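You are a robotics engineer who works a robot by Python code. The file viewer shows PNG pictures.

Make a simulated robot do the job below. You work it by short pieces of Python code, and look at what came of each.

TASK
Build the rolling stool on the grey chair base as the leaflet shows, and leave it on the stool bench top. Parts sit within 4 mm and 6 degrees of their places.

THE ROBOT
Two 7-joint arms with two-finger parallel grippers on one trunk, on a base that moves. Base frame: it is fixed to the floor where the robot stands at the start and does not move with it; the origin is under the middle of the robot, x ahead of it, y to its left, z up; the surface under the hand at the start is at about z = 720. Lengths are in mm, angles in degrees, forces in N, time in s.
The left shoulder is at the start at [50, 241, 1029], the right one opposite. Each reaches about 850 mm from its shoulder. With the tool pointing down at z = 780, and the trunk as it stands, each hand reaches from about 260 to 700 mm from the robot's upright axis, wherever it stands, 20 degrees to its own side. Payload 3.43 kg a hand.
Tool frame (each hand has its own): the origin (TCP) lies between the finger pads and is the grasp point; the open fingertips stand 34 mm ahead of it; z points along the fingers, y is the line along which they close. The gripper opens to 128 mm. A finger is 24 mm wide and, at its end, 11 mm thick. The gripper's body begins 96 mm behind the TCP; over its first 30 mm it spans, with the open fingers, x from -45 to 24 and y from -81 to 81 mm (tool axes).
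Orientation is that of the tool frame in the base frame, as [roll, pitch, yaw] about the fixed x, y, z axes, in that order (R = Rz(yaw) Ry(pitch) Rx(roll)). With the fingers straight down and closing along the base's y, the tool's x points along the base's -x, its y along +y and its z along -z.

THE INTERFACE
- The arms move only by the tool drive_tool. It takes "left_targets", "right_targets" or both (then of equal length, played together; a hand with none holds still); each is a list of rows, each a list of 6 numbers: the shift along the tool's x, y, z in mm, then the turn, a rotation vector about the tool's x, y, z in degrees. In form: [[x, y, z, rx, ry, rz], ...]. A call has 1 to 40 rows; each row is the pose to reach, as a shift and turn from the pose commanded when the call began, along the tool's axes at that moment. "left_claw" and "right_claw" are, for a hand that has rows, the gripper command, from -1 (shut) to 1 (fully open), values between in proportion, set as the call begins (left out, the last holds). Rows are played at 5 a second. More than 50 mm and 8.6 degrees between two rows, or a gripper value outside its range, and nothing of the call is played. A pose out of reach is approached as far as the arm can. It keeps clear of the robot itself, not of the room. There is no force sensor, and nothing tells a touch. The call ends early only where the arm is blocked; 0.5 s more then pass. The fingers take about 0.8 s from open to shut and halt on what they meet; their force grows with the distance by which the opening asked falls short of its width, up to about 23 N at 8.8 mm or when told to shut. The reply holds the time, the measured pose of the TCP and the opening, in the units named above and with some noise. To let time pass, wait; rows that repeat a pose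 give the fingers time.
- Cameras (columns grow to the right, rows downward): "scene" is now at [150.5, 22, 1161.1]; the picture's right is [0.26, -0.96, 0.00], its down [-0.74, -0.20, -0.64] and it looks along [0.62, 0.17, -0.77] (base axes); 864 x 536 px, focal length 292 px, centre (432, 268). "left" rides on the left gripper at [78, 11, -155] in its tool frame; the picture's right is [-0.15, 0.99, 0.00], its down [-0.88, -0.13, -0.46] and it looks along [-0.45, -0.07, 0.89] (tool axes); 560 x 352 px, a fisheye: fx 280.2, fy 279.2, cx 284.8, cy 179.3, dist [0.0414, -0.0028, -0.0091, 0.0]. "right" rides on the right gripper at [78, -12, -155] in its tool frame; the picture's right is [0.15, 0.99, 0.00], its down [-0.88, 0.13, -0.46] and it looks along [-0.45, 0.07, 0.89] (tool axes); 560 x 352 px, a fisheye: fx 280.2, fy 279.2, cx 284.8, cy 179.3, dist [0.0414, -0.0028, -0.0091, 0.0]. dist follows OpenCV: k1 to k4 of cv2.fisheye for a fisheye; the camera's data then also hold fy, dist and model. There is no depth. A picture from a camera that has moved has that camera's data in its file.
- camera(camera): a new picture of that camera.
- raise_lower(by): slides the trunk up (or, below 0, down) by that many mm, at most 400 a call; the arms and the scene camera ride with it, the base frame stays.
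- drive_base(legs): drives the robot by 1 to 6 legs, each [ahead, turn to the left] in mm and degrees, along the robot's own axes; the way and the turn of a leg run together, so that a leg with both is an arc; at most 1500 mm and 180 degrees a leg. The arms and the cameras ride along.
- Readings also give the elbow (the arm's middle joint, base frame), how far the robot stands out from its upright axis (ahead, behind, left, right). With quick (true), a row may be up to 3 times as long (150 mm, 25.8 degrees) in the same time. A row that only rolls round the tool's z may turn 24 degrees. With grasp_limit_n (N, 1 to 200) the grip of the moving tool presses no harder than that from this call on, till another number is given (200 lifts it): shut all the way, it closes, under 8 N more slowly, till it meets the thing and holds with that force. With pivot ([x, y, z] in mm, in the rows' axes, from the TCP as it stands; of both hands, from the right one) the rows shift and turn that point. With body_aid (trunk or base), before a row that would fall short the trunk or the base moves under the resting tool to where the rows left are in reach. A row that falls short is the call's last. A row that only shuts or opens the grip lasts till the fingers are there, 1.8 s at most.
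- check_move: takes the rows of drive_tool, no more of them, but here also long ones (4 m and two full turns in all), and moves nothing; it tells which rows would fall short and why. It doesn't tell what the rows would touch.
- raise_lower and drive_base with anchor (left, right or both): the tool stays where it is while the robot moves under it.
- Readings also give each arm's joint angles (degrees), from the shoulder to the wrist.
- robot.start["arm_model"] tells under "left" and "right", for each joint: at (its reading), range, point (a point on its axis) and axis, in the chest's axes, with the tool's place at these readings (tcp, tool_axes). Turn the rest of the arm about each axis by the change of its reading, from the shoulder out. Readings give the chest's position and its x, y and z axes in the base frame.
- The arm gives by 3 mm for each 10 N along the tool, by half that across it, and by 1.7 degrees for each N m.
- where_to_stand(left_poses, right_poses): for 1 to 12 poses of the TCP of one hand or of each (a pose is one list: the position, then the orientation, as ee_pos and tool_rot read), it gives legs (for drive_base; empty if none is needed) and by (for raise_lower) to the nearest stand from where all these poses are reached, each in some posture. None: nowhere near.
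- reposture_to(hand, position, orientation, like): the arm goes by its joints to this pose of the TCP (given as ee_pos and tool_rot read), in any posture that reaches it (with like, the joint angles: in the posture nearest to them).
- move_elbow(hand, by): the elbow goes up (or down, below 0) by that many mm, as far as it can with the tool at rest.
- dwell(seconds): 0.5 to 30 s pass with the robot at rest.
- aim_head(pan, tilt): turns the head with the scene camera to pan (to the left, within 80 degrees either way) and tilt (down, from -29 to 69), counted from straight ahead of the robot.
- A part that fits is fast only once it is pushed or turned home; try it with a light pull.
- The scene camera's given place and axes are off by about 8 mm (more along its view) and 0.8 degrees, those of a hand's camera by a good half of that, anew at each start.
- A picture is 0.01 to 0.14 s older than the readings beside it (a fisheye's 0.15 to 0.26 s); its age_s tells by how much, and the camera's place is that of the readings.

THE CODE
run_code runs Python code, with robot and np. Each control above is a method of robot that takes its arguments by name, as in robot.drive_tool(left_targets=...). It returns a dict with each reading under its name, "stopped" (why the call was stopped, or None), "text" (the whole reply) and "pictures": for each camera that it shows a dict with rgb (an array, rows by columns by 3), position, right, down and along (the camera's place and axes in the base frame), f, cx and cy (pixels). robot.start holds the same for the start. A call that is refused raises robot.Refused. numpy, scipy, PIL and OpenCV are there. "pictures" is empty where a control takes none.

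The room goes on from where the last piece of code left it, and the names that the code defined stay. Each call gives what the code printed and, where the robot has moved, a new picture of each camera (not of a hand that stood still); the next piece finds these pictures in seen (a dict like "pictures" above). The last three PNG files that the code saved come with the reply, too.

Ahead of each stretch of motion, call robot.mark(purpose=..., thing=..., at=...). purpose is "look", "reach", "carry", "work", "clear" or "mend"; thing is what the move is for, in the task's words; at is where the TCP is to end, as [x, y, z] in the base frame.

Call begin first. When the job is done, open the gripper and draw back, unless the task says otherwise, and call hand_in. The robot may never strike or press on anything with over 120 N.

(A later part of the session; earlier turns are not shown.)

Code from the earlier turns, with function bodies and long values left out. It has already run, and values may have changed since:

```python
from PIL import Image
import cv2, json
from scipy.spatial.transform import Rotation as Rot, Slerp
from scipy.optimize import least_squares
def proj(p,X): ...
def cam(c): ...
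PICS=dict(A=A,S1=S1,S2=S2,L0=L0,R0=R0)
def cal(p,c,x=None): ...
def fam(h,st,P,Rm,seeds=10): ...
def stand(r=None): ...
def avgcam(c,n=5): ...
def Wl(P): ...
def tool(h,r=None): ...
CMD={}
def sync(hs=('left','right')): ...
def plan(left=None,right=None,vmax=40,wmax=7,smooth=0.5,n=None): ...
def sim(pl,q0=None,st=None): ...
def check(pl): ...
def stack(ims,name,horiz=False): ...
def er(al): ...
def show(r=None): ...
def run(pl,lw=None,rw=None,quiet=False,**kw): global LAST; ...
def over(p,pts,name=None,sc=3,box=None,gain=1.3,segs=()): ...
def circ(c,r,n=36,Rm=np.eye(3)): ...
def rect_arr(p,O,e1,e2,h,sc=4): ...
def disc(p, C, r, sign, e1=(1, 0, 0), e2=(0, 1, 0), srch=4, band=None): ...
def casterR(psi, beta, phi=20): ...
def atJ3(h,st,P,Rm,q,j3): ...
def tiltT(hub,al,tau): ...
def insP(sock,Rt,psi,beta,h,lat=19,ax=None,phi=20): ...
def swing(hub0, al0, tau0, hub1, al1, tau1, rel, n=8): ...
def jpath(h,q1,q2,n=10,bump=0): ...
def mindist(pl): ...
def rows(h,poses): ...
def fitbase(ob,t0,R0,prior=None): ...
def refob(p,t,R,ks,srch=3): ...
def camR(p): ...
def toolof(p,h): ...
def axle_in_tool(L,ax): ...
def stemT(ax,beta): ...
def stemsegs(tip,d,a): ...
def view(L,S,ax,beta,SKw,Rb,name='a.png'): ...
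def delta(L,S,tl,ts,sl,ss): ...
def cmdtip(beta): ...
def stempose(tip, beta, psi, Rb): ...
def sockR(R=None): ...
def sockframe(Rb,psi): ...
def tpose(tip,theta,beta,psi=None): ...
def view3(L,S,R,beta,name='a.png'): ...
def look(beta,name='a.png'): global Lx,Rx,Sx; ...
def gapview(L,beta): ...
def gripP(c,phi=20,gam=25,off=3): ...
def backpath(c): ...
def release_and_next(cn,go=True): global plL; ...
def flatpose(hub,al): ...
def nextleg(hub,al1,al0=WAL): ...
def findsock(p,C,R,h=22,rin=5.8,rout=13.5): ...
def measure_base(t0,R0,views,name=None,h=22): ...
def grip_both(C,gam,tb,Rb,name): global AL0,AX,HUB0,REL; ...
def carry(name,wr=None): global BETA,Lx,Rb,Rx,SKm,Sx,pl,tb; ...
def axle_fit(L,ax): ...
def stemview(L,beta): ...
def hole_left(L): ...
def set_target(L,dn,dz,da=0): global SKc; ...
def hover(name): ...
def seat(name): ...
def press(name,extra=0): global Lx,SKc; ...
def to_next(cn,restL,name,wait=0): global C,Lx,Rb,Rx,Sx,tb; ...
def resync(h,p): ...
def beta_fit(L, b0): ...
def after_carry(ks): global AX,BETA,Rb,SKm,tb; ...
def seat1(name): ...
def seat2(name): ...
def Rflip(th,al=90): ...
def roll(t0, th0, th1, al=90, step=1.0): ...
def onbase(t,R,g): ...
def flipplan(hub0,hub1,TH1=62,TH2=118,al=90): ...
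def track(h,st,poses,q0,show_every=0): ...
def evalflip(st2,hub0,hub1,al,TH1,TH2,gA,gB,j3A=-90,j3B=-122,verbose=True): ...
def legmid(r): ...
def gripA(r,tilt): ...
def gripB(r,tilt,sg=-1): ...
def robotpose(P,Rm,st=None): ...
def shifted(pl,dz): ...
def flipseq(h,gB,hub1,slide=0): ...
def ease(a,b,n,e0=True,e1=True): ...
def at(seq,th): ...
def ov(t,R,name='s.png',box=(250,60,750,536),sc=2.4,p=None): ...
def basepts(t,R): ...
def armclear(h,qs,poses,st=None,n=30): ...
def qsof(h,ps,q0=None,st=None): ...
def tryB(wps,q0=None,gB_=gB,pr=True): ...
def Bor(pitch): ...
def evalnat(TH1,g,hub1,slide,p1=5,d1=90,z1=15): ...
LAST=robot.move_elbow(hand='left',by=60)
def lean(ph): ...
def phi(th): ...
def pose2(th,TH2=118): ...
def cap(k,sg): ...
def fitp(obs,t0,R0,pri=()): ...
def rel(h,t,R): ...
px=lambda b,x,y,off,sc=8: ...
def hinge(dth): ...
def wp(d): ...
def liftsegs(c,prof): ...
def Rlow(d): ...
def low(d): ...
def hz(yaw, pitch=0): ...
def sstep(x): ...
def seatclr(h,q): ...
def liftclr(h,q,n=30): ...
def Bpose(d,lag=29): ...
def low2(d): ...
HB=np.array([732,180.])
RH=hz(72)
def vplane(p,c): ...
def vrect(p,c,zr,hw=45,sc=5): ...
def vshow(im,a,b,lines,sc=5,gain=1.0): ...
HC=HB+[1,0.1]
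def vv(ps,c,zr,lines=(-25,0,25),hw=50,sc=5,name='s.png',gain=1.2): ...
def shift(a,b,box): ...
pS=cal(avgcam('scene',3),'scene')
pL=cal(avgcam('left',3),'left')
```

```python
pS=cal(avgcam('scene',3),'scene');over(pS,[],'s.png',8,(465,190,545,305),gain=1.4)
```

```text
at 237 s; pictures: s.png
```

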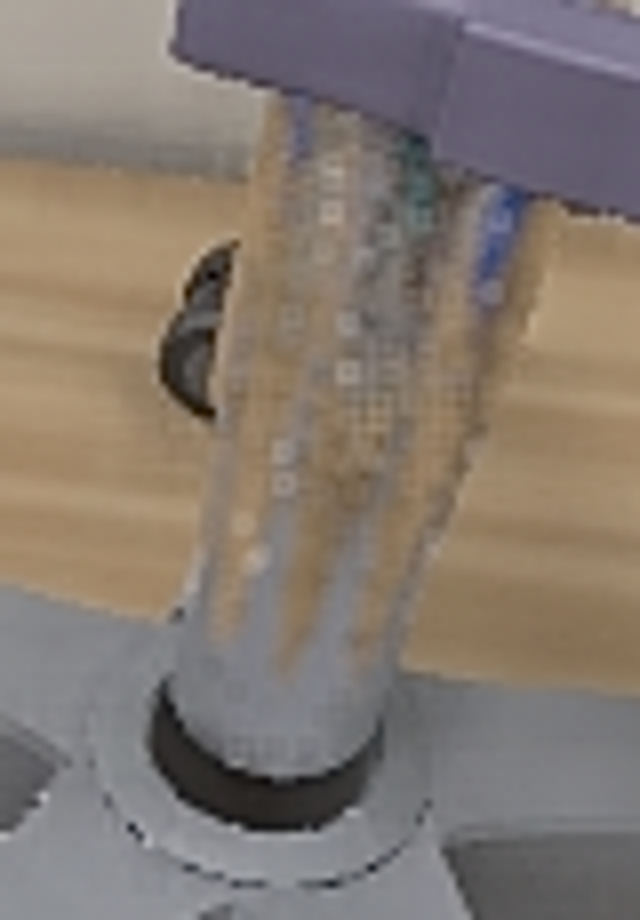

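```python
robot.mark(purpose='work',thing='gas lift (press it home)',at=Wl(np.r_[HC,982]))
run({'right':[(np.r_[HC,z],RH) for z in (1081,1073,1060,1043,1025,1008,995,987,981,977,974,973)]})
pS=cal(avgcam('scene',3),'scene');pL=cal(avgcam('left',3),'left');PICS['S18']=pS;PICS['R18']=cam('right')
vv((pS,PICS['S17']),HB,(830,1130),sc=3.5)
stack([Image.fromarray(x['rgb'][90:200,220:350]).resize((520,440),Image.BICUBIC) for x in (PICS['R15'],PICS['R18'])],'t.png',True)
```

```text
t 239.0 stop None st [211.5 225.9   1.5 125.3] ["right joints allow a turn about the tool's z of: [90.0, -280.0]"]
  left [ 732.7  398.8 1010.1] w 74.1 q [ 121   41 -124   90  -48   59  128] el [ 464.  668. 1273.] clr 134
  right [732.4 181.1 981.5] w 52.8 q [ 30  42 -40  98 132 -36 101] el [ 410. -207.  955.] clr 362
  err right [-0.6  1.   8.5] [ 0.5 -0.2 -0.3]
at 239 s; pictures: scene, right, s.png, t.png
```

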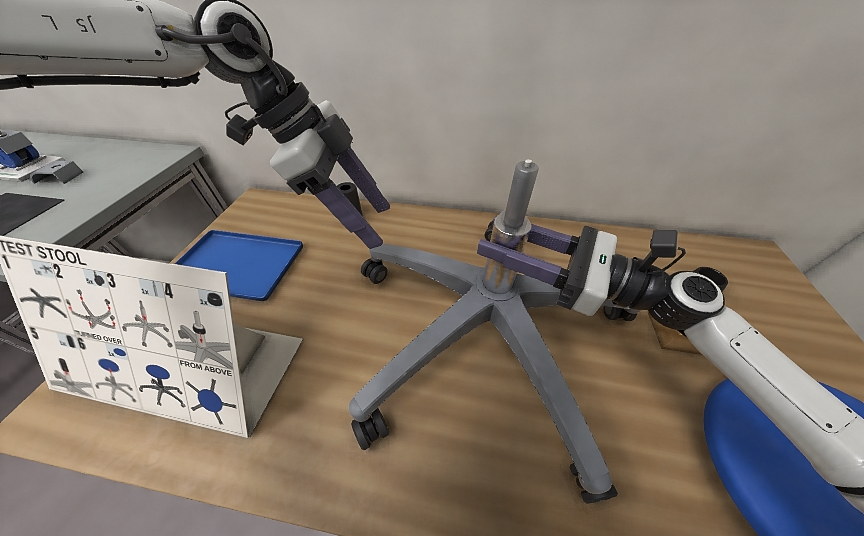

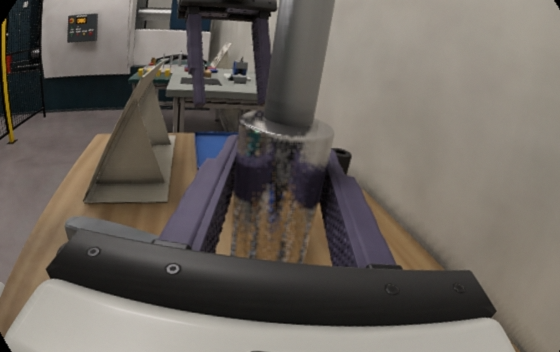

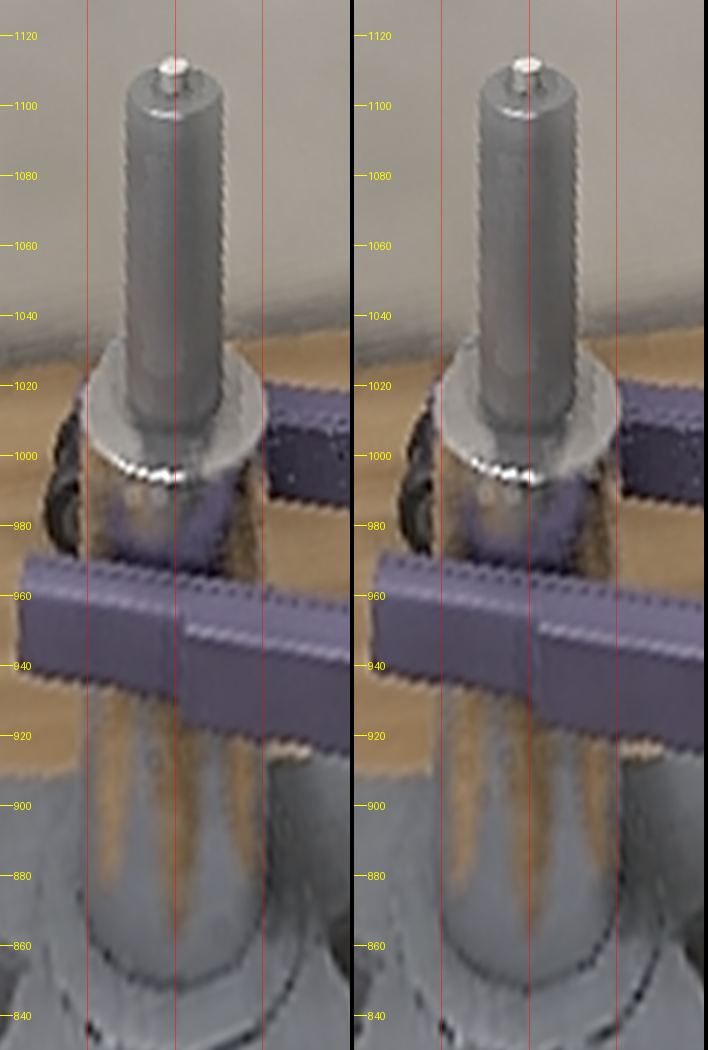

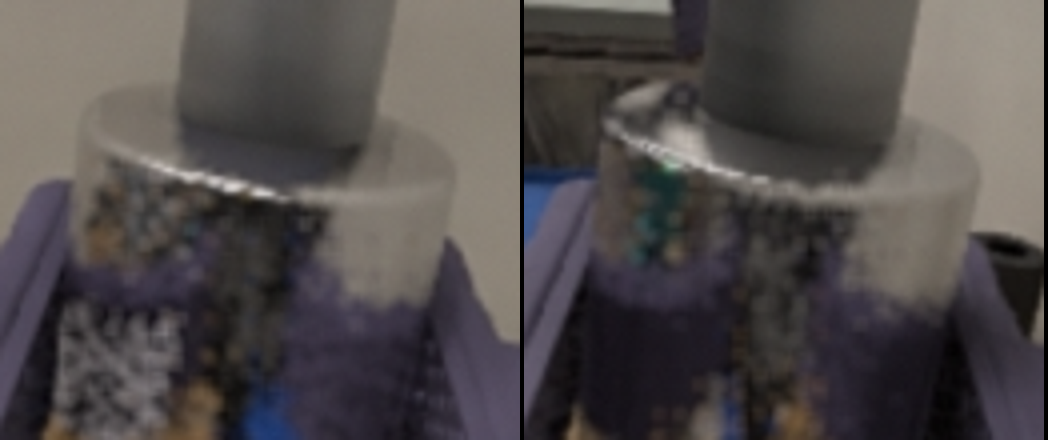

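```python
robot.mark(purpose='work',thing='gas lift (light pull)',at=Wl(np.r_[HC,985]))
run({'right':[(np.r_[HC,z],RH) for z in (977,982,984.5,985.3)]})
pS=cal(avgcam('scene',6),'scene');PICS['S19']=pS
def ecc(a,b,box):
    f=lambda x:cv2.GaussianBlur(x['rgb'].astype(np.float32).mean(2),(0,0),.8);A_=f(a)[box[1]:box[3],box[0]:box[2]];M=np.array([[1,0,box[0]],[0,1,box[1]]],np.float32)
    _,M=cv2.findTransformECC(A_,f(b),M,cv2.MOTION_TRANSLATION,(3,100,1e-6),None,1);return (M[:,2]-box[:2]).round(2).tolist()
def rep(a,b): print('top',ecc(a,b,(510,152,545,185)),'near casters',ecc(a,b,(345,390,400,455)),ecc(a,b,(560,455,625,510)),'hub',ecc(a,b,(470,298,520,325)),'ref',ecc(a,b,(150,290,240,400)),ecc(a,b,(690,365,760,420)))
rep(PICS['S18'],pS);rep(PICS['S18'],PICS['S17'])
vv((pS,PICS['S18']),HB,(830,1130),sc=3.5)
```

```text
t 240.1 stop None st [211.5 225.9   1.5 124.8] ["right joints allow a turn about the tool's z of: [90.0, -290.0]"]
  left [ 734.1  398.7 1008.3] w 74.1 q [ 122   41 -124   90  -48   60  128] el [ 464.  668. 1273.] clr 134
  right [732.4 181.1 981.5] w 52.6 q [ 30  42 -40  99 132 -35 101] el [ 408. -212.  956.] clr 361
  err right [-0.6  1.  -3.8] [ 0.4 -0.2 -0.3]
top [0.38, -0.46] near casters [-0.16, 0.34] [0.37, 0.63] hub [0.18, 0.05] ref [-0.75, 0.22] [1.1, -0.35]
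top [0.08, 0.22] near casters [0.21, 0.12] [0.04, 0.14] hub [0.18, 0.16] ref [0.23, 0.13] [1.24, -1.03]
at 240 s; pictures: scene, s.png
```

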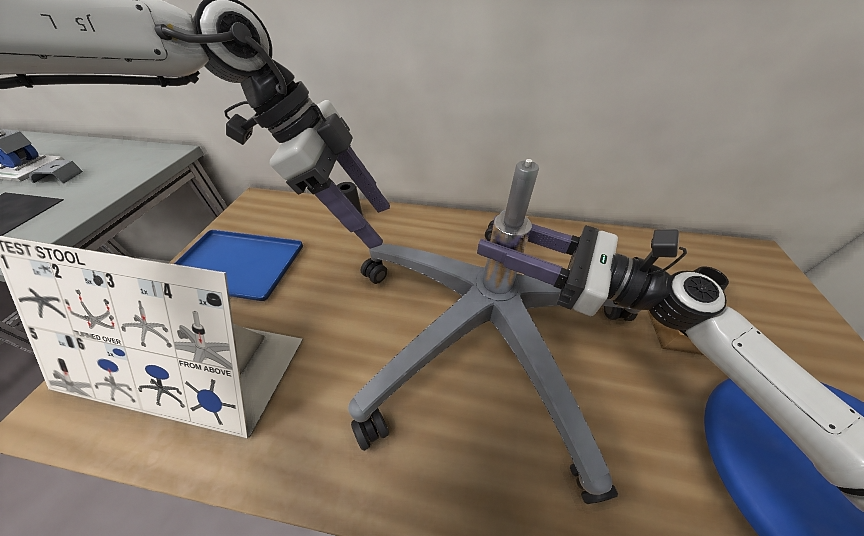

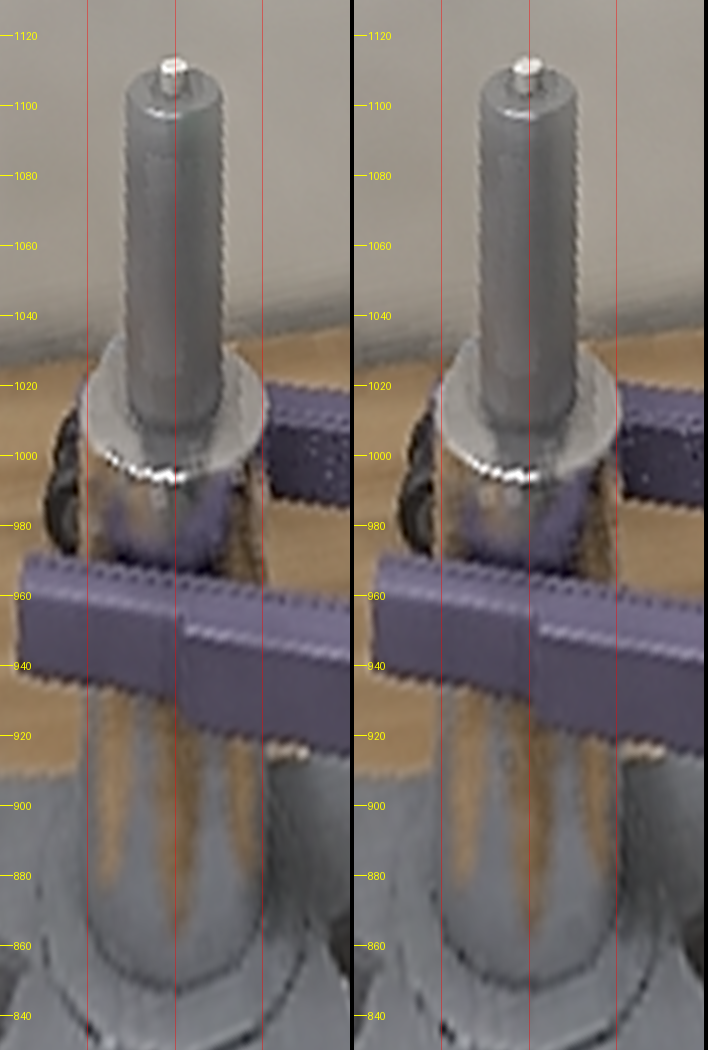

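```python
def C_(k):
    q=PICS[k];return q if k in ('S9','S10','S14','S16','S17','S18','S19','L14','L16','L17','R13','R14') else cal(q,{'S':'scene','A':'scene','L':'left','R':'right'}[k[0]])
def collarview(c,pr,keys,name='s.png',hw=55):
    ims=[]
    for k in keys:
        q=C_(k) if isinstance(k,str) else k;m=proj(q,np.r_[c,738]);s=np.linalg.norm(proj(q,np.r_[c,738]+q['right']*hw)-m);b=(int(m[0]-s),int(m[1]-s*.8),int(m[0]+s),int(m[1]+s*.8))
        ims.append(over(q,[],None,440/(b[2]-b[0]),b,gain=1.9,segs=[circ(np.r_[c,z],r,40) for r,z in pr]))
    stack(ims,name,True)
collarview(np.array([944,-349.]),[(35,719),(30,754)],['S6','S16','R13','R14'])
```

```text
at 240 s; pictures: s.png
```

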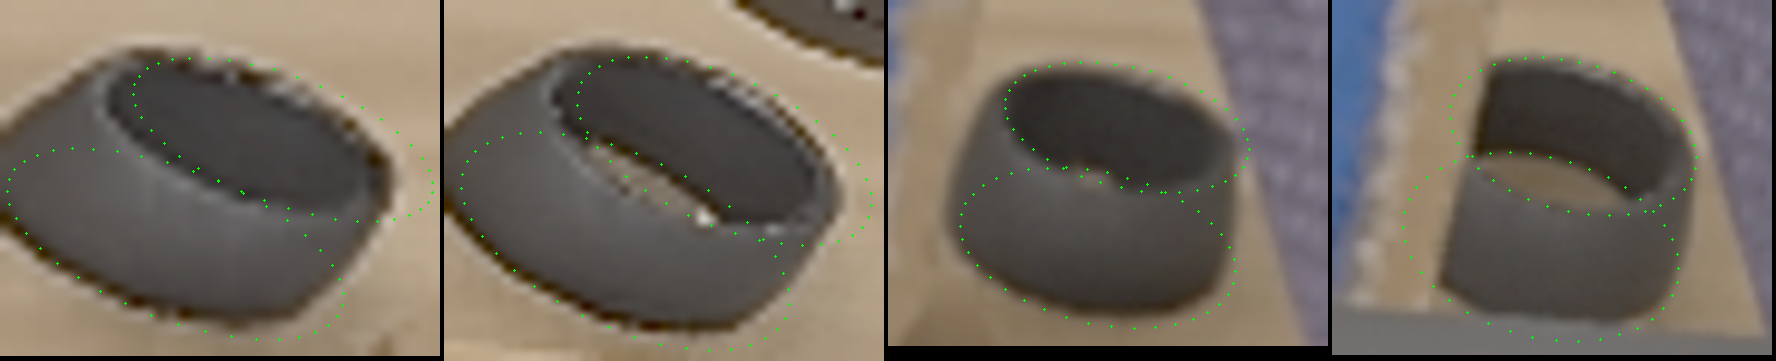

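```python
def outline(q,X,hw,thr=None,up=6):
    m=proj(q,X);s=np.linalg.norm(proj(q,X+q['right']*hw)-m);b=(int(m[0]-s),int(m[1]-s),int(m[0]+s),int(m[1]+s))
    g=cv2.resize(q['rgb'][b[1]:b[3],b[0]:b[2],0].astype(np.float32),None,fx=up,fy=up,interpolation=cv2.INTER_CUBIC)
    lo,hi=np.percentile(g,8),np.percentile(g,70);thr=thr or (lo+hi)/2+5
    n,lab=cv2.connectedComponents((g<thr).astype(np.uint8));ys,xs=np.nonzero(lab);k=lab[ys,xs][np.argmin((xs-g.shape[1]/2)**2+(ys-g.shape[0]/2)**2)]
    cs=cv2.findContours((lab==k).astype(np.uint8),cv2.RETR_EXTERNAL,cv2.CHAIN_APPROX_NONE)[0];c=max(cs,key=len)[:,0,:].astype(float)
    return (c+.5)/up-.5+b[:2]
DIRS=np.stack([np.cos(np.linspace(0,2*np.pi,36,endpoint=False)),np.sin(np.linspace(0,2*np.pi,36,endpoint=False))])
def support(uv): return (uv@DIRS).max(0)
qs_=[C_(k) for k in ('S6','S16','R13')];ol=[support(outline(q,np.array([945,-344,737.]),60)) for q in qs_]
def colpts(x): return np.vstack([circ(np.r_[x[:2],719],x[2],48),circ(np.r_[x[:2],719+x[5]/2],x[3],48),circ(np.r_[x[:2],719+x[5]],x[4],48)])
s=least_squares(lambda x:np.concatenate([support(proj(q,colpts(x)))-o for q,o in zip(qs_,ol)]),[945,-344,35,34,31,33],loss='soft_l1',f_scale=.3)
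print(s.x,np.abs(s.fun).reshape(3,-1).mean(1));CO=s.x
collarview(CO[:2],[(CO[2],719),(CO[4],719+CO[5])],['S6','S16','R13','R14'])
```

```text
[ 950.6 -347.5   38.5   35.8   30.3   32.2] [0.3 0.4 7. ]
at 240 s; pictures: s.png
```

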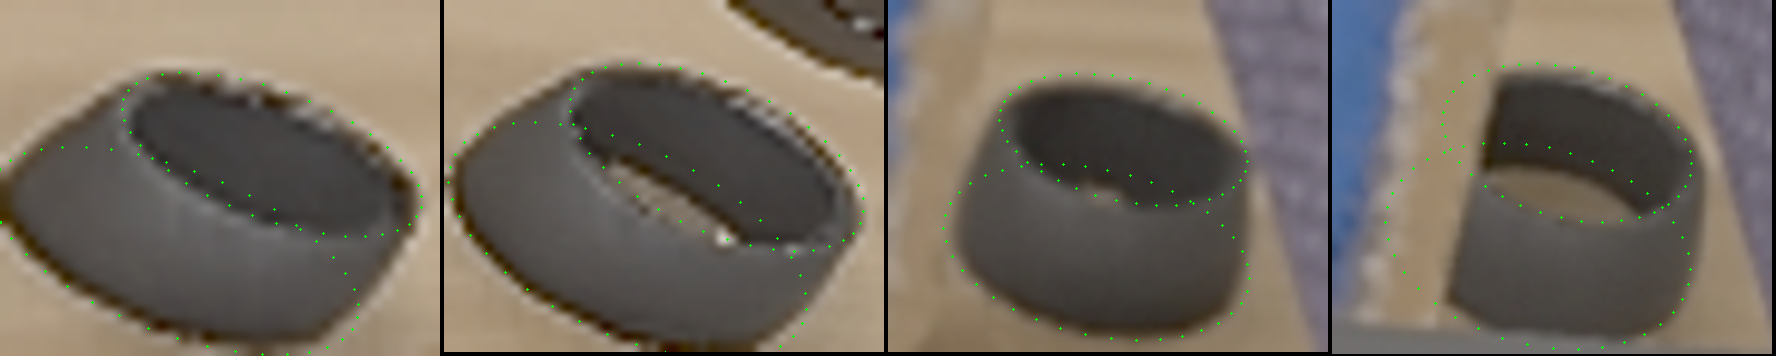

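```python
CC=np.array([948,-347.]);PIT=44
def colpose(c,zb,yaw,pit=PIT):   # collar centre c, its bottom at zb
    Rm=hz(yaw,pit);corner=np.r_[c,zb+3]+8*er(yaw);return corner-34*Rm[:,2]+12*Rm[:,0],Rm
Pc,Rc=colpose(CC,719,-28);print(Pc)
P0,R0_=CMD['right']
def colseq(dz,yw):
    a=[(P0-R0_[:,2]*75,R0_),(Pc-Rc[:,2]*90+[0,0,dz],Rc)];a=plan(right=a,n=12)['right']
    b=[(Pc-Rc[:,2]*90,Rc),(Pc,Rc),(Pc+[-10,5,80],Rc),(np.array([800,-80,1120.]),hz((yw-28)/2,PIT))]+[colpose(HB,z,yw) for z in (1130,1080,1030,980,930,880)]
    return a,b
for dz in (50,90):
  for yw in (30,55,80):
    a,b=colseq(dz,yw);st=stand();st2=(*st[:3],st[3]-dz)
    q=qsof('right',a)[-1];bb=[]
    for x,y in zip(b[:-1],b[1:]):
        s_=Slerp([0,1],Rot.from_matrix([x[1],y[1]]));bb+=[(x[0]+(y[0]-x[0])*f,s_(f).as_matrix()) for f in (.25,.5,.75,1)]
    tr=track('right',st2,bb,q);print(dz,yw,'err',round(max(o[1] for o in tr),1),[tr[i][0].round().astype(int).tolist() for i in (3,15,-1)],tr[-1][3].round())
    check({'right':a+[(P+[0,0,dz],Rm) for P,Rm in b]})
```

```text
[ 940.8 -343.2  754.3]
50 30 err 121.7 [[71, 28, -147, 2, 164, -25, 172], [125, -14, -146, 2, 164, -107, 171], [95, -15, -147, 2, 161, -92, 163]] [ 562.   84. 1115.]
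 check: right hand would fall short: row 16, 17, 18, 19, 20, 21, 22 (row 16: the arm would meet the robot's body; short by 4.0 mm and 0.0 degrees; another posture of the arm reaches the last pose; with body_aid the robot looks for a place from which the rows are in reach)
50 55 err 102.1 [[71, 28, -147, 2, 164, -25, 172], [121, -6, -129, 2, 164, -110, 141], [90, -3, -125, 2, 164, -96, 120]] [ 575.   27. 1090.]
 check: right hand would fall short: row 16, 17, 18, 19, 20, 21, 22 (row 16: the arm would meet the robot's body; short by 21.0 mm and 2.0 degrees; another posture of the arm reaches the last pose; with body_aid the robot looks for a place from which the rows are in reach)
50 80 err 73.9 [[71, 28, -147, 2, 164, -25, 172], [116, -2, -118, 2, 164, -114, 118], [87, -1, -118, 2, 164, -103, 97]] [ 576.   15. 1078.]
 check: right hand would fall short: row 16, 17, 18, 19, 20, 21, 22 (row 16: the arm would meet the robot's body; short by 26.0 mm and 4.0 degrees; another posture of the arm reaches the last pose; with body_aid the robot looks for a place from which the rows are in reach)
90 30 err 120.0 [[75, 29, -147, 2, 161, -31, 172], [130, -13, -145, 2, 164, -108, 171], [101, -15, -147, 2, 161, -96, 165]] [ 559.   86. 1101.]
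 check: right hand would fall short: row 16, 17, 18, 19, 20, 21, 22 (row 16: the arm would meet the robot's body; short by 8.0 mm and 1.0 degrees; another posture of the arm reaches the last pose; with body_aid the robot looks for a place from which the rows are in reach)
90 55 err 102.0 [[75, 29, -147, 2, 161, -31, 172], [125, -6, -128, 2, 164, -110, 144], [95, -4, -127, 2, 164, -100, 124]] [ 575.   32. 1078.]
 check: right hand would fall short: row 16, 17, 18, 19, 20, 21, 22 (row 16: the arm would meet the robot's body; short by 21.0 mm and 2.0 degrees; another posture of the arm reaches the last pose; with body_aid the robot looks for a place from which the rows are in reach)
90 80 err 73.9 [[75, 29, -147, 2, 161, -31, 172], [120, -2, -117, 2, 164, -115, 121], [92, -1, -119, 2, 164, -105, 100]] [ 577.   17. 1063.]
 check: right hand would fall short: row 16, 17, 18, 19, 20, 21, 22 (row 16: the arm would meet the robot's body; short by 21.0 mm and 3.0 degrees; another posture of the arm reaches the last pose; with body_aid the robot looks for a place from which the rows are in reach)
at 240 s; pictures: scene
```

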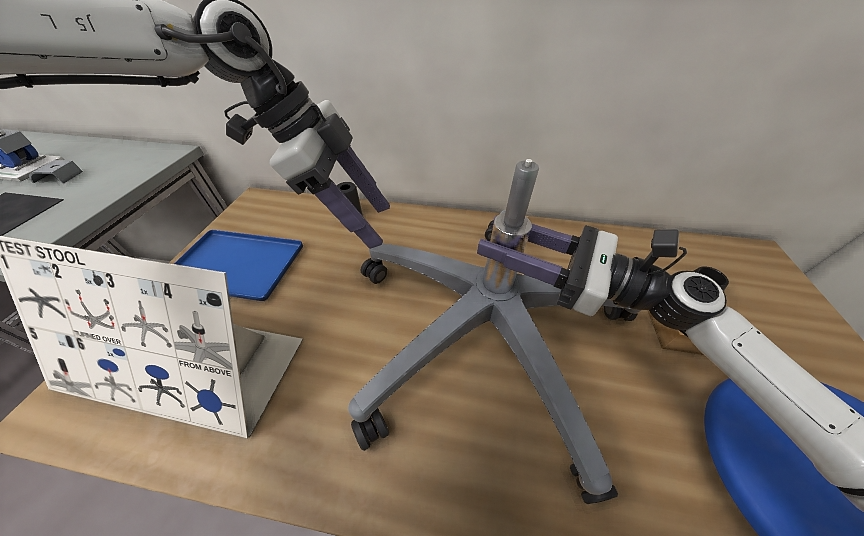

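```python
st=stand();st2=(*st[:3],st[3]-60)
print('grasp');fam('right',st2,Pc,Rc)
for yw in (20,50,80):
    for z in (1130,880):
        print(yw,z);fam('right',st2,*colpose(HB,z,yw),seeds=8)
a,b=colseq(60,50)
for q in qsof('right',a): print(q.round())
```

```text
grasp
    [  58.8   26.9   -3.4   22.9    9.8  -38.6 -170.4] el [ 518.1 -147.   967.3] clr 608 m 2
    [  63.2   34.5  -49.8   22.9   43.2  -34.7 -157.2] el [ 513.1 -171.   986.4] clr 611 m 15
    [ 74.3  14.8 104.1  23.  -77.9 -27.4 159.6] el [ 552.4 -104.5 1009.2] clr 593 m 12
    [  79.4   17.3  130.7   23.  -106.3  -21.6  160. ] el [ 554.3 -113.4 1027.3] clr 598 m 12
    [ 62.2  18.2  43.4  22.8 153.9  37.2  -5.9] el [ 533.7 -117.2  971.2] clr 598 m 10
    [  63.8   35.   -53.6   22.8 -134.1   34.2   23.6] el [ 513.2 -172.3  988.5] clr 611 m 21
    [  71.8   36.9  -92.6   22.8 -105.5   28.1   30.3] el [ 518.3 -177.9 1011.8] clr 611 m 21
    [ 80.1  18.  135.2  22.9  68.1  20.7 -18.9] el [ 554.  -115.8 1029.8] clr 599 m 12
20 1130
    [  88.2   15.2  -39.   105.3   54.6 -115.  -134.7] el [ 572.   -75.4 1100. ] clr 400 m 0
    [ 108.6   29.8  -66.2  105.3   75.5  -92.7 -124.1] el [ 531.9 -145.5 1190.4] clr 400 m 22
    [ 134.5   33.   -97.8  105.3   92.1  -69.9 -121.6] el [ 466.5 -161.  1281.7] clr 400 m 36
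    [ 158.2   24.1 -127.5  105.3  112.5  -47.2 -127.4] el [ 389.2 -123.2 1357.9] clr 400 m 12
    [  93.8   20.9  -46.9  105.3 -117.9  108.2   49.8] el [ 563.2 -103.3 1126.9] clr 400 m 7
    [116.8  32.2 -76.4 105.3 -99.   85.2  57.4] el [ 512.4 -156.5 1221.2] clr 400 m 30
    [ 142.8   31.3 -108.   105.3  -82.1   62.5   57.7] el [ 442.  -154.6 1308.9] clr 400 m 27
    [ 164.2   19.2 -135.7  105.3  -58.1   40.3   47.5] el [ 364.5 -100.1 1376.1] clr 400 m 6
20 880
    [  21.8  -22.1  -14.2  123.1  -12.7 -102.9  169. ] el [388.4 110.5 836. ] clr 322 m 1
    [  44.8   20.8  -44.   123.  -155.8   97.4   39.6] el [ 487.9 -105.6  894.9] clr 322 m 8
    [  58.6   30.7  -59.3  123.1 -146.6   89.5   53.9] el [ 511.4 -151.2  959. ] clr 322 m 17
    [  75.    36.2  -77.   123.1 -139.9   80.4   66.1] el [ 525.6 -174.9 1030.5] clr 322 m 21
    [  92.5   37.1  -95.7  123.1 -135.3   70.6   77.1] el [ 530.8 -178.6 1103.3] clr 322 m 21
    [ 109.6   33.4 -114.   123.1 -132.5   59.8   88.5] el [ 527.3 -162.8 1176.5] clr 322 m 21
    [ 124.7   25.1 -130.5  123.1 -132.2   47.9  101.8] el [ 514.  -125.2 1246.8] clr 322 m 17
    [ 136.6   12.9 -144.   123.1 -136.9   35.7  119.7] el [ 490.3  -66.1 1304. ] clr 322 m 3
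50 1130
    [  79.1   13.2  -21.4   99.2   64.1 -112.4 -168.7] el [ 570.6  -70.1 1055. ] clr 405 m 3
    [ 102.6   37.8  -61.3   99.2   93.2  -79.7 -162.3] el [ 519.4 -183.7 1158.9] clr 405 m 10
    [ 136.1   40.7 -106.4   99.2  119.   -53.9 -170.3] el [ 447.9 -196.9 1268.4] clr 405 m 2
    [  87.3   26.7  -38.    99.2 -101.3   97.1   16.5] el [ 553.5 -135.3 1096.3] clr 405 m 18
    [-63.  138.4  99.1  99.2 -76.4  67.8  15.9] el [ 489.2 -199.5 1207.7] clr 405 m 3
    [ 133.3   41.2 -102.7   99.2  -63.6   55.9   11. ] el [ 454.3 -198.8 1259.5] clr 405 m 37
    [-30.4 144.4  54.8  99.2 -44.7  44.2   0. ] el [ 414.1 -177.1 1313.8] clr 405 m 3
    [ 163.1   23.2 -147.    99.3  -11.5   35.8  -24.1] el [ 370.4 -123.6 1365.6] clr 405 m 0
50 880
    [  30.7   -2.4   -7.9  116.5 -149.2  105.9  -20. ] el [442.5   5.9 837.8] clr 368 m 9
    [  33.     8.5  -15.3  116.5 -140.4   99.3  -10.5] el [452.  -49.9 846.4] clr 368 m 16
    [  39.5   24.3  -28.3  116.5 -129.4   86.9    1.9] el [ 466.4 -127.7  884. ] clr 368 m 28
    [  55.1   40.5  -50.6  116.5 -119.2   69.1   14.2] el [ 481.3 -198.1  963.8] clr 368 m 28
    [  76.6   48.1  -77.   116.5 -113.1   53.2   23. ] el [ 489.4 -226.3 1047.1] clr 368 m 28
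    [  99.8   47.9 -104.5  116.5 -109.4   38.4   31. ] el [ 492.6 -225.5 1126.8] clr 368 m 28
    [ -61.2  138.7   52.2  116.5 -108.6   23.7   40.7] el [ 491.6 -200.8 1200.5] clr 368 m 5
    [ -53.3  144.5   41.8  116.5 -111.9   15.5   49.6] el [ 489.3 -177.5 1237.2] clr 368 m 3
80 1130
    [-66.  142.   97.1  79.7 129.4 -74.5 149.8] el [ 505.2 -183.2 1200.5] clr 406 m 0
    [-49.6 143.3  70.9  79.8 149.  -65.6 138.9] el [ 473.9 -178.7 1257.5] clr 406 m 4
    [ 82.5  15.5 -21.6  79.8 -95.9 109.8 -19.7] el [ 569.9  -82.3 1073.1] clr 406 m 5
    [ 92.4  29.3 -46.   79.8 -76.   92.8 -20.9] el [ 547.4 -146.3 1119.6] clr 406 m 22
    [107.7  37.  -72.8  79.8 -57.5  78.7 -27. ] el [ 516.9 -178.8 1178.4] clr 406 m 36
    [-59.6 141.8  86.9  79.8 -43.4  70.6 -33.9] el [ 493.1 -184.4 1222.6] clr 406 m 5
    [-51.3 142.9  73.7  79.8 -33.3  66.3 -39.7] el [ 477.3 -180.3 1251.3] clr 406 m 4
    [ 136.4   34.5 -119.1   79.8  -22.3   63.1  -46.5] el [ 461.8 -170.2 1279.2] clr 406 m 28
    [ 145.9   28.2 -136.7   79.8   -4.3   60.7  -58.2] el [ 440.  -143.8 1317.2] clr 406 m 10
80 880
    [  40.6    0.6   -1.9   97.    51.7 -113.1  134.7] el [484.4 -10.9 871.4] clr 369 m 2
    [ 52.8  32.9 -38.4  97.   84.9 -80.1 147.7] el [ 493.6 -166.2  944.7] clr 369 m 24
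    [ 84.1  46.3 -84.5  97.  111.5 -52.1 143.3] el [ 500.2 -218.7 1072.1] clr 369 m 29
    [ 113.9   40.3 -126.1   97.   147.6  -34.1  121.8] el [ 502.9 -196.  1182.9] clr 369 m 16
    [  45.4   21.9  -23.3   97.  -106.3   93.   -34.8] el [ 490.1 -116.8  902.9] clr 369 m 22
    [ 71.   44.  -66.6  97.  -78.7  61.5 -33.4] el [ 498.2 -210.2 1024.6] clr 369 m 47
    [ 104.2   44.2 -112.2   97.   -48.2   39.5  -47.5] el [ 502.3 -211.1 1144.3] clr 369 m 35
    [ 120.3   35.8 -136.3   97.   -16.5   31.1  -70. ] el [ 503.1 -178.2 1212.3] clr 369 m 11
[ 29.  45. -37. 100. 134. -38. 101.]
[ 22.  52. -30. 102. 140. -41.  98.]
[ 17.  59. -28. 104. 141. -33. 102.]
[ 15.  65. -28. 106. 140. -24. 108.]
[ 18.  72. -34. 106. 138. -15. 118.]
[ 40.  78. -60. 106. 128.  -4. 138.]
[ 107.   76. -135.  104.  139.    7.  142.]
[ 116.   71. -147.  100.  164.   12.  127.]
[ 113.   67. -147.   92.  164.   14.  134.]
[ 108.   62. -147.   82.  164.   13.  141.]
[ 103.   57. -147.   68.  164.    6.  151.]
[ 101.   54. -147.   61.  164.    1.  155.]
at 240 s; pictures: none, as the robot has not moved
```

```python
def rollz(Rm,a): return Rm@Rot.from_euler('z',a,degrees=True).as_matrix()
PIT=46
def colpose(c,zb,yaw,pit=PIT):
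    Rm=hz(yaw,pit);corner=np.r_[c,zb+3]+8*er(yaw);return corner-34*Rm[:,2]+12*Rm[:,0],rollz(Rm,180)
YC=-16;Pc,Rc=colpose(CC,719,YC)
def interp(b,k=4):
    bb=[]
    for x,y in zip(b[:-1],b[1:]):
        s_=Slerp([0,1],Rot.from_matrix([x[1],y[1]]));bb+=[(x[0]+(y[0]-x[0])*f,s_(f).as_matrix()) for f in np.arange(1,k+1)/k]
    return bb
def colseq(dz,yw):
    a=[(P0-R0_[:,2]*75,R0_),(np.array([760,-120,1000.]),rollz(hz(30,25),-90)),(Pc-Rc[:,2]*90+[0,0,dz],Rc)]
    b=[(Pc-Rc[:,2]*90,Rc),(Pc,Rc),(Pc+[-10,5,80],Rc),(np.array([800,-80,1120.]),colpose(HB,0,(yw+YC)/2)[1])]+[colpose(HB,z,yw) for z in (1130,1080,1030,980,930,880)]
    return a,b
for dz in (70,110):
  for yw in (45,75):
    a,b=colseq(dz,yw);st=stand();st2=(*st[:3],st[3]-dz)
    q=qsof('right',plan(right=a)['right'])[-1]
    tr=track('right',st2,interp(b),q);print(dz,yw,'err',round(max(o[1] for o in tr),1),[tr[i][0].round().astype(int).tolist() for i in (3,15,-1)],tr[-1][3].round())
    check({'right':plan(right=a,n=14)['right']+[(P+[0,0,dz],Rm) for P,Rm in b]})
def boxseg(P,Rm,x,y,z):
    c=np.array([[a,b,c] for a in x for b in y for c in z],float);o=[]
    for i in range(8):
        for j in range(i):
            if (c[i]!=c[j]).sum()==1: o.append(np.linspace(c[i],c[j],12))
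    return P+np.vstack(o)@Rm.T
Pq,Rq=tool('right');Pl,Rl=tool('left')
stack([over(PICS['S19'],[],None,5,(470,190,720,335),gain=1.6,segs=[boxseg(Pq,Rq,(-45,-24),(-21,21),(-96,-150)),boxseg(Pq,Rq,(62,100),(-33,9),(-150,-195))]),over(PICS['S19'],[],None,4.2,(210,80,400,255),gain=1.6,segs=[boxseg(Pl,Rl,(-45,-24),(-21,21),(-96,-150)),boxseg(Pl,Rl,(62,100),(-10,32),(-150,-195))])],'s.png',True)
```

```text
70 45 err 0.2 [[67, 33, -40, 12, 60, -35, -14], [92, 26, -42, 98, 78, -99, 22], [57, 37, -50, 117, 57, -76, 21]] [ 493. -184.  954.]
 check: every row is in reach
70 75 err 0.2 [[67, 33, -40, 12, 60, -35, -14], [91, 25, -40, 81, 96, -98, -14], [57, 35, -43, 100, 83, -78, -23]] [ 498. -176.  952.]
 check: every row is in reach
110 45 err 0.3 [[65, 39, -41, 28, 55, -43, -2], [97, 23, -40, 91, 79, -102, 20], [59, 33, -44, 117, 59, -84, 20]] [ 506. -167.  918.]
 check: every row is in reach
110 75 err 0.3 [[65, 39, -41, 28, 55, -43, -2], [97, 22, -38, 74, 95, -102, -14], [59, 32, -38, 100, 83, -85, -21]] [ 511. -162.  919.]
 check: every row is in reach
at 240 s; pictures: scene
```

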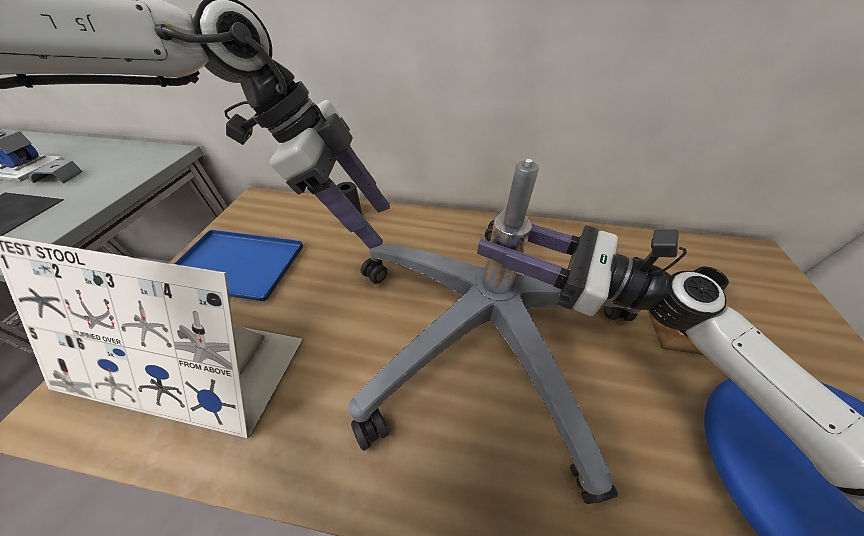

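```python
im1=over(PICS['S19'],[],None,4,(470,190,720,335),gain=1.6,segs=[boxseg(Pq,Rq,(-45,-24),(-21,21),(-96,-150)),boxseg(Pq,Rq,(62,100),(-33,9),(-150,-195))])
im2=over(PICS['S19'],[],None,3.3,(210,80,400,255),gain=1.6,segs=[boxseg(Pl,Rl,(-45,-24),(-21,21),(-96,-150)),boxseg(Pl,Rl,(62,100),(-10,32),(-150,-195))])
stack([im1,im2],'g.png',True)
```

```text
at 240 s; pictures: g.png
```

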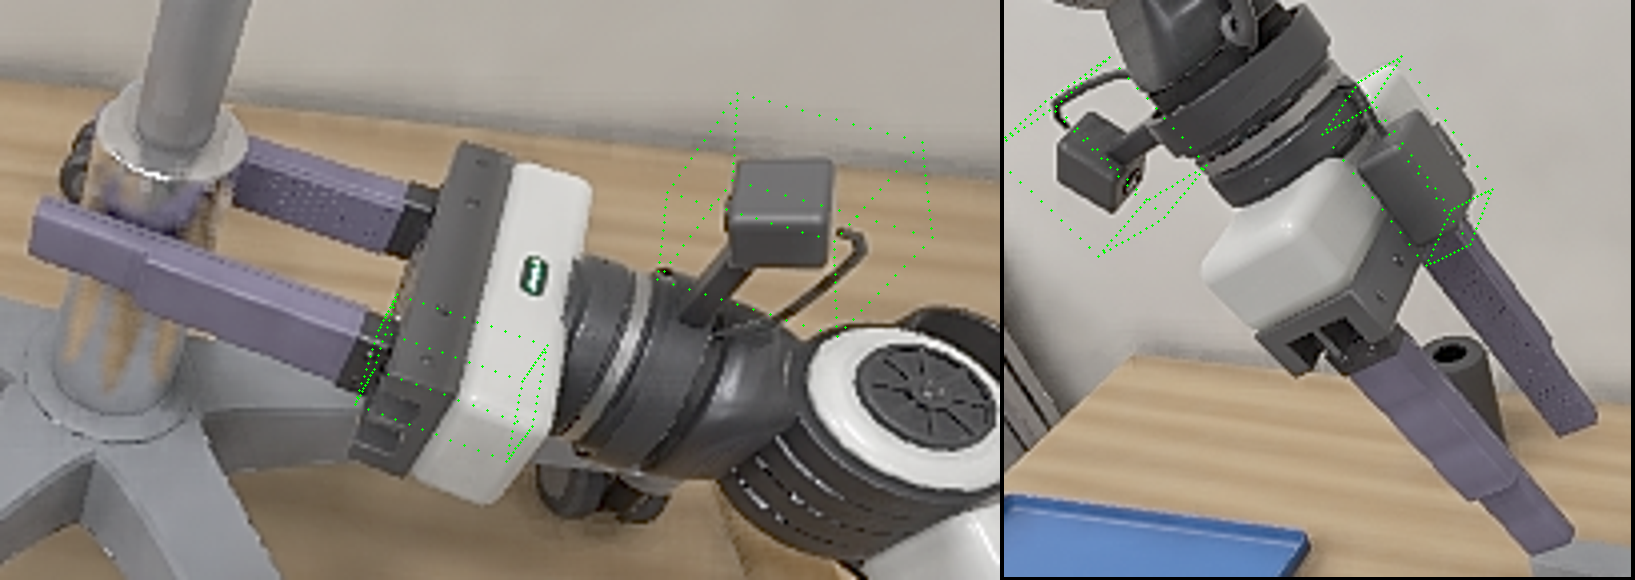

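```python
DZ=95
P0,R0_=CMD['right']
a=[(P0-R0_[:,2]*75,R0_,.8),(np.array([760,-120,1000.]),rollz(hz(30,25),-90)),(Pc-Rc[:,2]*90+[0,0,DZ],Rc)]
pl=plan(right=a,wmax=8);sim(pl);c=robot.check_move(right_targets=rows('right',pl['right']))['text'];print(c);assert 'every row' in c
BT=(np.r_[HB,880],Rflip(180,105))
print(armclear('right',qsof('right',pl['right']),[BT]*40).min(),armclear('left',[np.array(LAST['left_joint angles'])],[(BT[0]+[0,0,DZ],BT[1])]))
robot.mark(purpose='clear',thing='gas lift',at=Wl(a[0][0]))
run({'right':[(P0-[0,0,2.5],R0_)]*2},rw=98,quiet=True);print(LAST['right_grip_width']);assert LAST['right_grip_width']>70
robot.mark(purpose='reach',thing='collar',at=Wl(Pc))
pl=plan(right=a,wmax=8);run(pl)
```

```text
sim right 26 rows; clr 365 margin 26 err 0.1 q [ 52.3  57.2 -39.8  65.8  51.8 -54.7  19.4]
every row is in reach
71.0 [51.]
98.1
t 247.4 stop None st [211.5 225.9   1.5 127.2] ["right joints allow a turn about the tool's z of: [250.0, -200.0]"]
  left [ 733.   399.7 1009.1] w 74.1 q [ 121   41 -124   90  -48   59  128] el [ 462.  663. 1272.] clr 135
  right [ 880.9 -326.2  911.1] w 98.1 q [ 51  57 -39  66  52 -54  19] el [ 424. -260. 1056.] clr 628
  err right [-0.3  1.7 -3.4] [0.3 0.  0. ]
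at 247 s; pictures: scene, right
```

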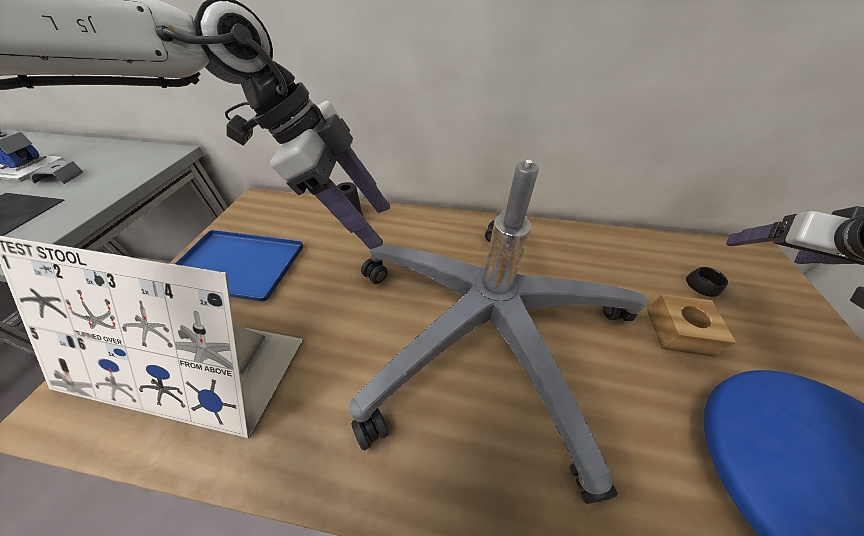

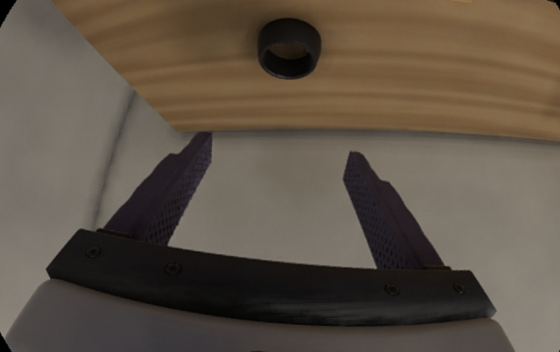

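```python
PICS['S20']=avgcam('scene',5);PICS['L20']=avgcam('left',3);PICS['R20']=avgcam('right',4)
robot.mark(purpose='reach',thing='collar',at=Wl(Pc))
LAST=robot.raise_lower(by=-DZ);sync();show()
PICS['R21']=avgcam('right',4);PICS['S21']=avgcam('scene',4)
qs_=[C_(k) for k in ('S6','S20','R20','R21')];ol=[support(outline(q,np.array([948,-347,737.]),60)) for q in qs_]
s=least_squares(lambda x:np.concatenate([support(proj(q,colpts(x)))-o for q,o in zip(qs_,ol)]),[945,-344,35,34,31,33],loss='soft_l1',f_scale=.3)
print(s.x,np.abs(s.fun).reshape(4,-1).mean(1));CO=s.x
collarview(CO[:2],[(CO[2],719),(CO[4],719+CO[5])],['S6','S20','R20','R21'])
```

```text
t 249.1 stop None st [211.5 225.9   1.5  32.9] []
  left [734.1 399.7 914.4] w 74.1 q [ 121   41 -124   90  -48   59  128] el [ 467.  667. 1180.] clr 78
  right [ 880.6 -326.4  818.2] w 98.1 q [ 52  58 -41  66  52 -54  20] el [ 423. -265.  963.] clr 603
[ 949.5 -351.1   43.6   39.1   28.4   31.1] [1.1 0.7 1.6 6. ]
at 249 s; pictures: scene, right, left, s.png
```

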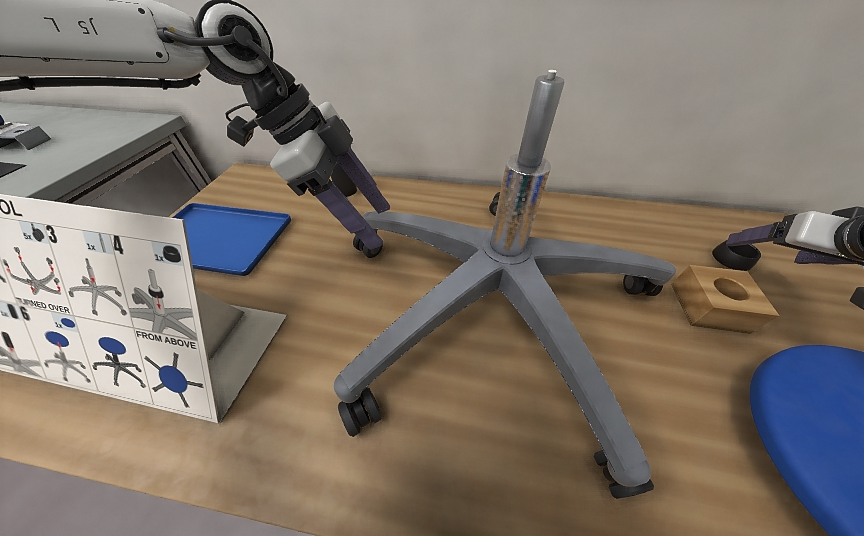

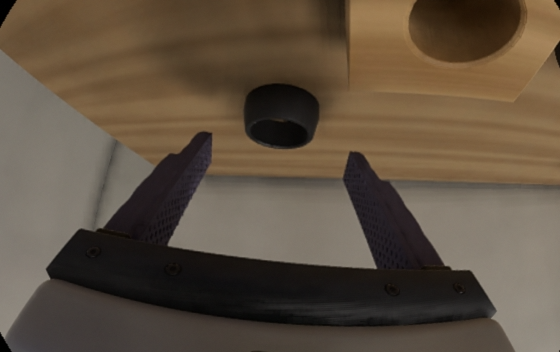

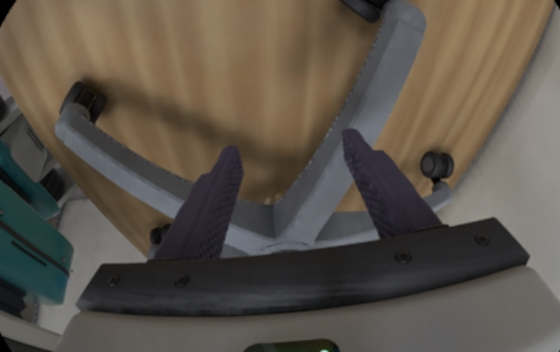

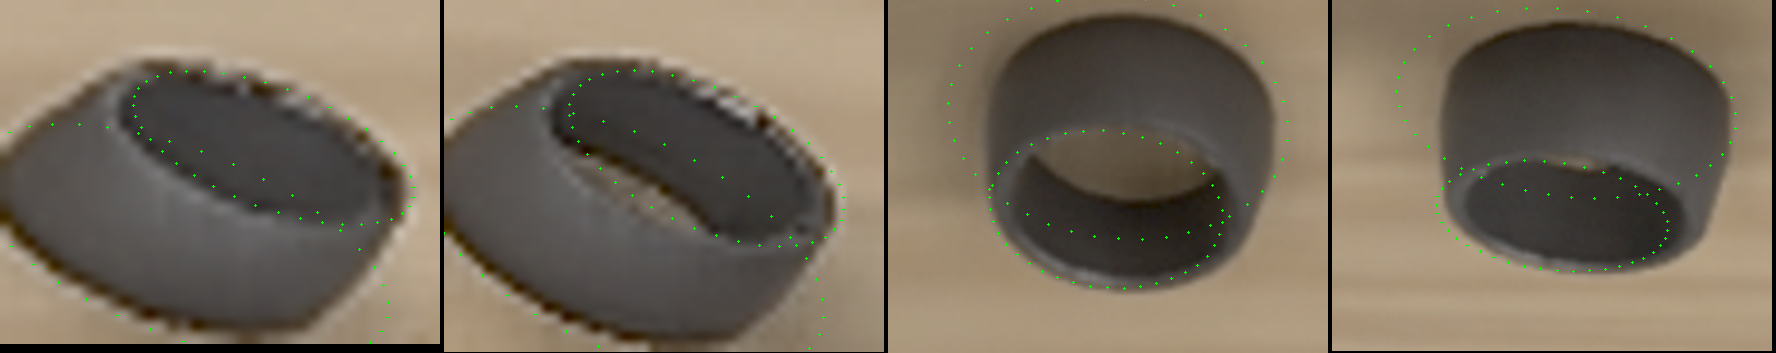

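```python
def outline(q,X,hw,up=6):
    m=proj(q,X);s=np.linalg.norm(proj(q,X+q['right']*hw)-m);b=(max(int(m[0]-s),0),max(int(m[1]-s),0),int(m[0]+s),int(m[1]+s))
    c=cv2.resize(q['rgb'][b[1]:b[3],b[0]:b[2]].astype(np.float32),None,fx=up,fy=up,interpolation=cv2.INTER_CUBIC)
    g=cv2.GaussianBlur(c[...,0]-c[...,2],(0,0),2);bg=cv2.dilate(g,np.ones((5*up,5*up),np.uint8));msk=(g<np.maximum(bg*.5,7))
    n,lab=cv2.connectedComponents(msk.astype(np.uint8));ys,xs=np.nonzero(lab);k=np.bincount(lab[ys,xs][np.hypot(xs-g.shape[1]/2,ys-g.shape[0]/2)<g.shape[0]/4]).argmax()
    cs=cv2.findContours((lab==k).astype(np.uint8),cv2.RETR_EXTERNAL,cv2.CHAIN_APPROX_NONE)[0];c=max(cs,key=len)[:,0,:].astype(float)
    return (c+.5)/up-.5+b[:2]
qs_=[C_(k) for k in ('R20','R21')];ol=[support(outline(q,np.array([948,-347,737.]),52)) for q in qs_]
s=least_squares(lambda x:np.concatenate([support(proj(q,colpts(x)))-o for q,o in zip(qs_,ol)]),[945,-344,35,34,31,33],loss='soft_l1',f_scale=.3)
print(s.x,np.abs(s.fun).reshape(2,-1).mean(1));CO=s.x
collarview(CO[:2],[(CO[2],719),(CO[4],719+CO[5]),(27.2,719+CO[5])],['S6','S20','R20','R21'])
```

```text
[ 948.  -345.7   36.2   35.2   31.8   30.7] [0.8 0.5]
at 249 s; pictures: s.png
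```

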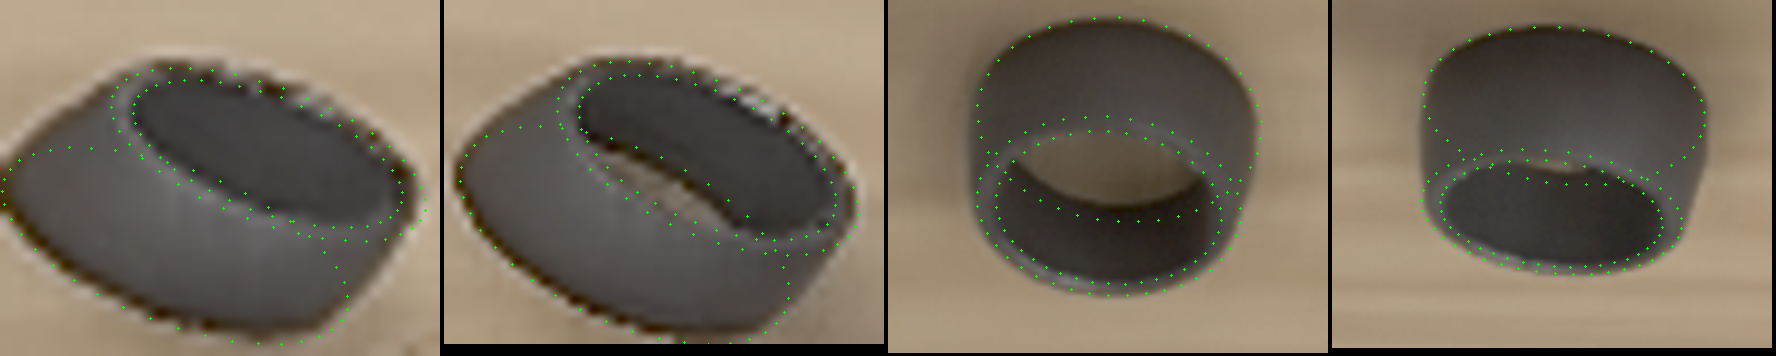

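```python
CC=CO[:2].copy();Pc,Rc=colpose(CC,719.7,YC)
pl=plan(right=[(Pc-Rc[:,2]*15,Rc,.6),(Pc,Rc,.3)]);sim(pl);c=robot.check_move(right_targets=rows('right',pl['right']))['text'];print(c);assert 'every row' in c
run(pl)
pR=cal(avgcam('right',3),'right');Pq,Rq=tool('right')
print('collar axis in tool',Rq.T@(np.r_[CC,735]-Pq))
over(pR,[],'s.png',4,(170,80,400,260),gain=1.9,segs=[circ(np.r_[CC,719],36.2,60),circ(np.r_[CC,749.7],31.8,60)])
```

```text
sim right 7 rows; clr 603 margin 22 err 0.2 q [ 64.8  37.8 -41.8  24.1  56.3 -40.2  -4.3]
every row is in reach
t 250.9 stop None st [211.5 225.9   1.5  32.8] ["right joints allow a turn about the tool's z of: [180.0, -170.0]"]
  left [733.9 399.7 914. ] w 74.1 q [ 121   41 -124   90  -48   59  128] el [ 463.  666. 1178.] clr 78
  right [ 942.2 -343.6  754.2] w 98.1 q [ 65  38 -41  24  56 -40  -5] el [ 509. -184.  968.] clr 603
  err right [ 0.8  0.2 -1.3] [-0.2 -0.1 -0.1]
collar axis in tool [ 8.9 -0.4 18.1]
at 251 s; pictures: scene, right, s.png
```

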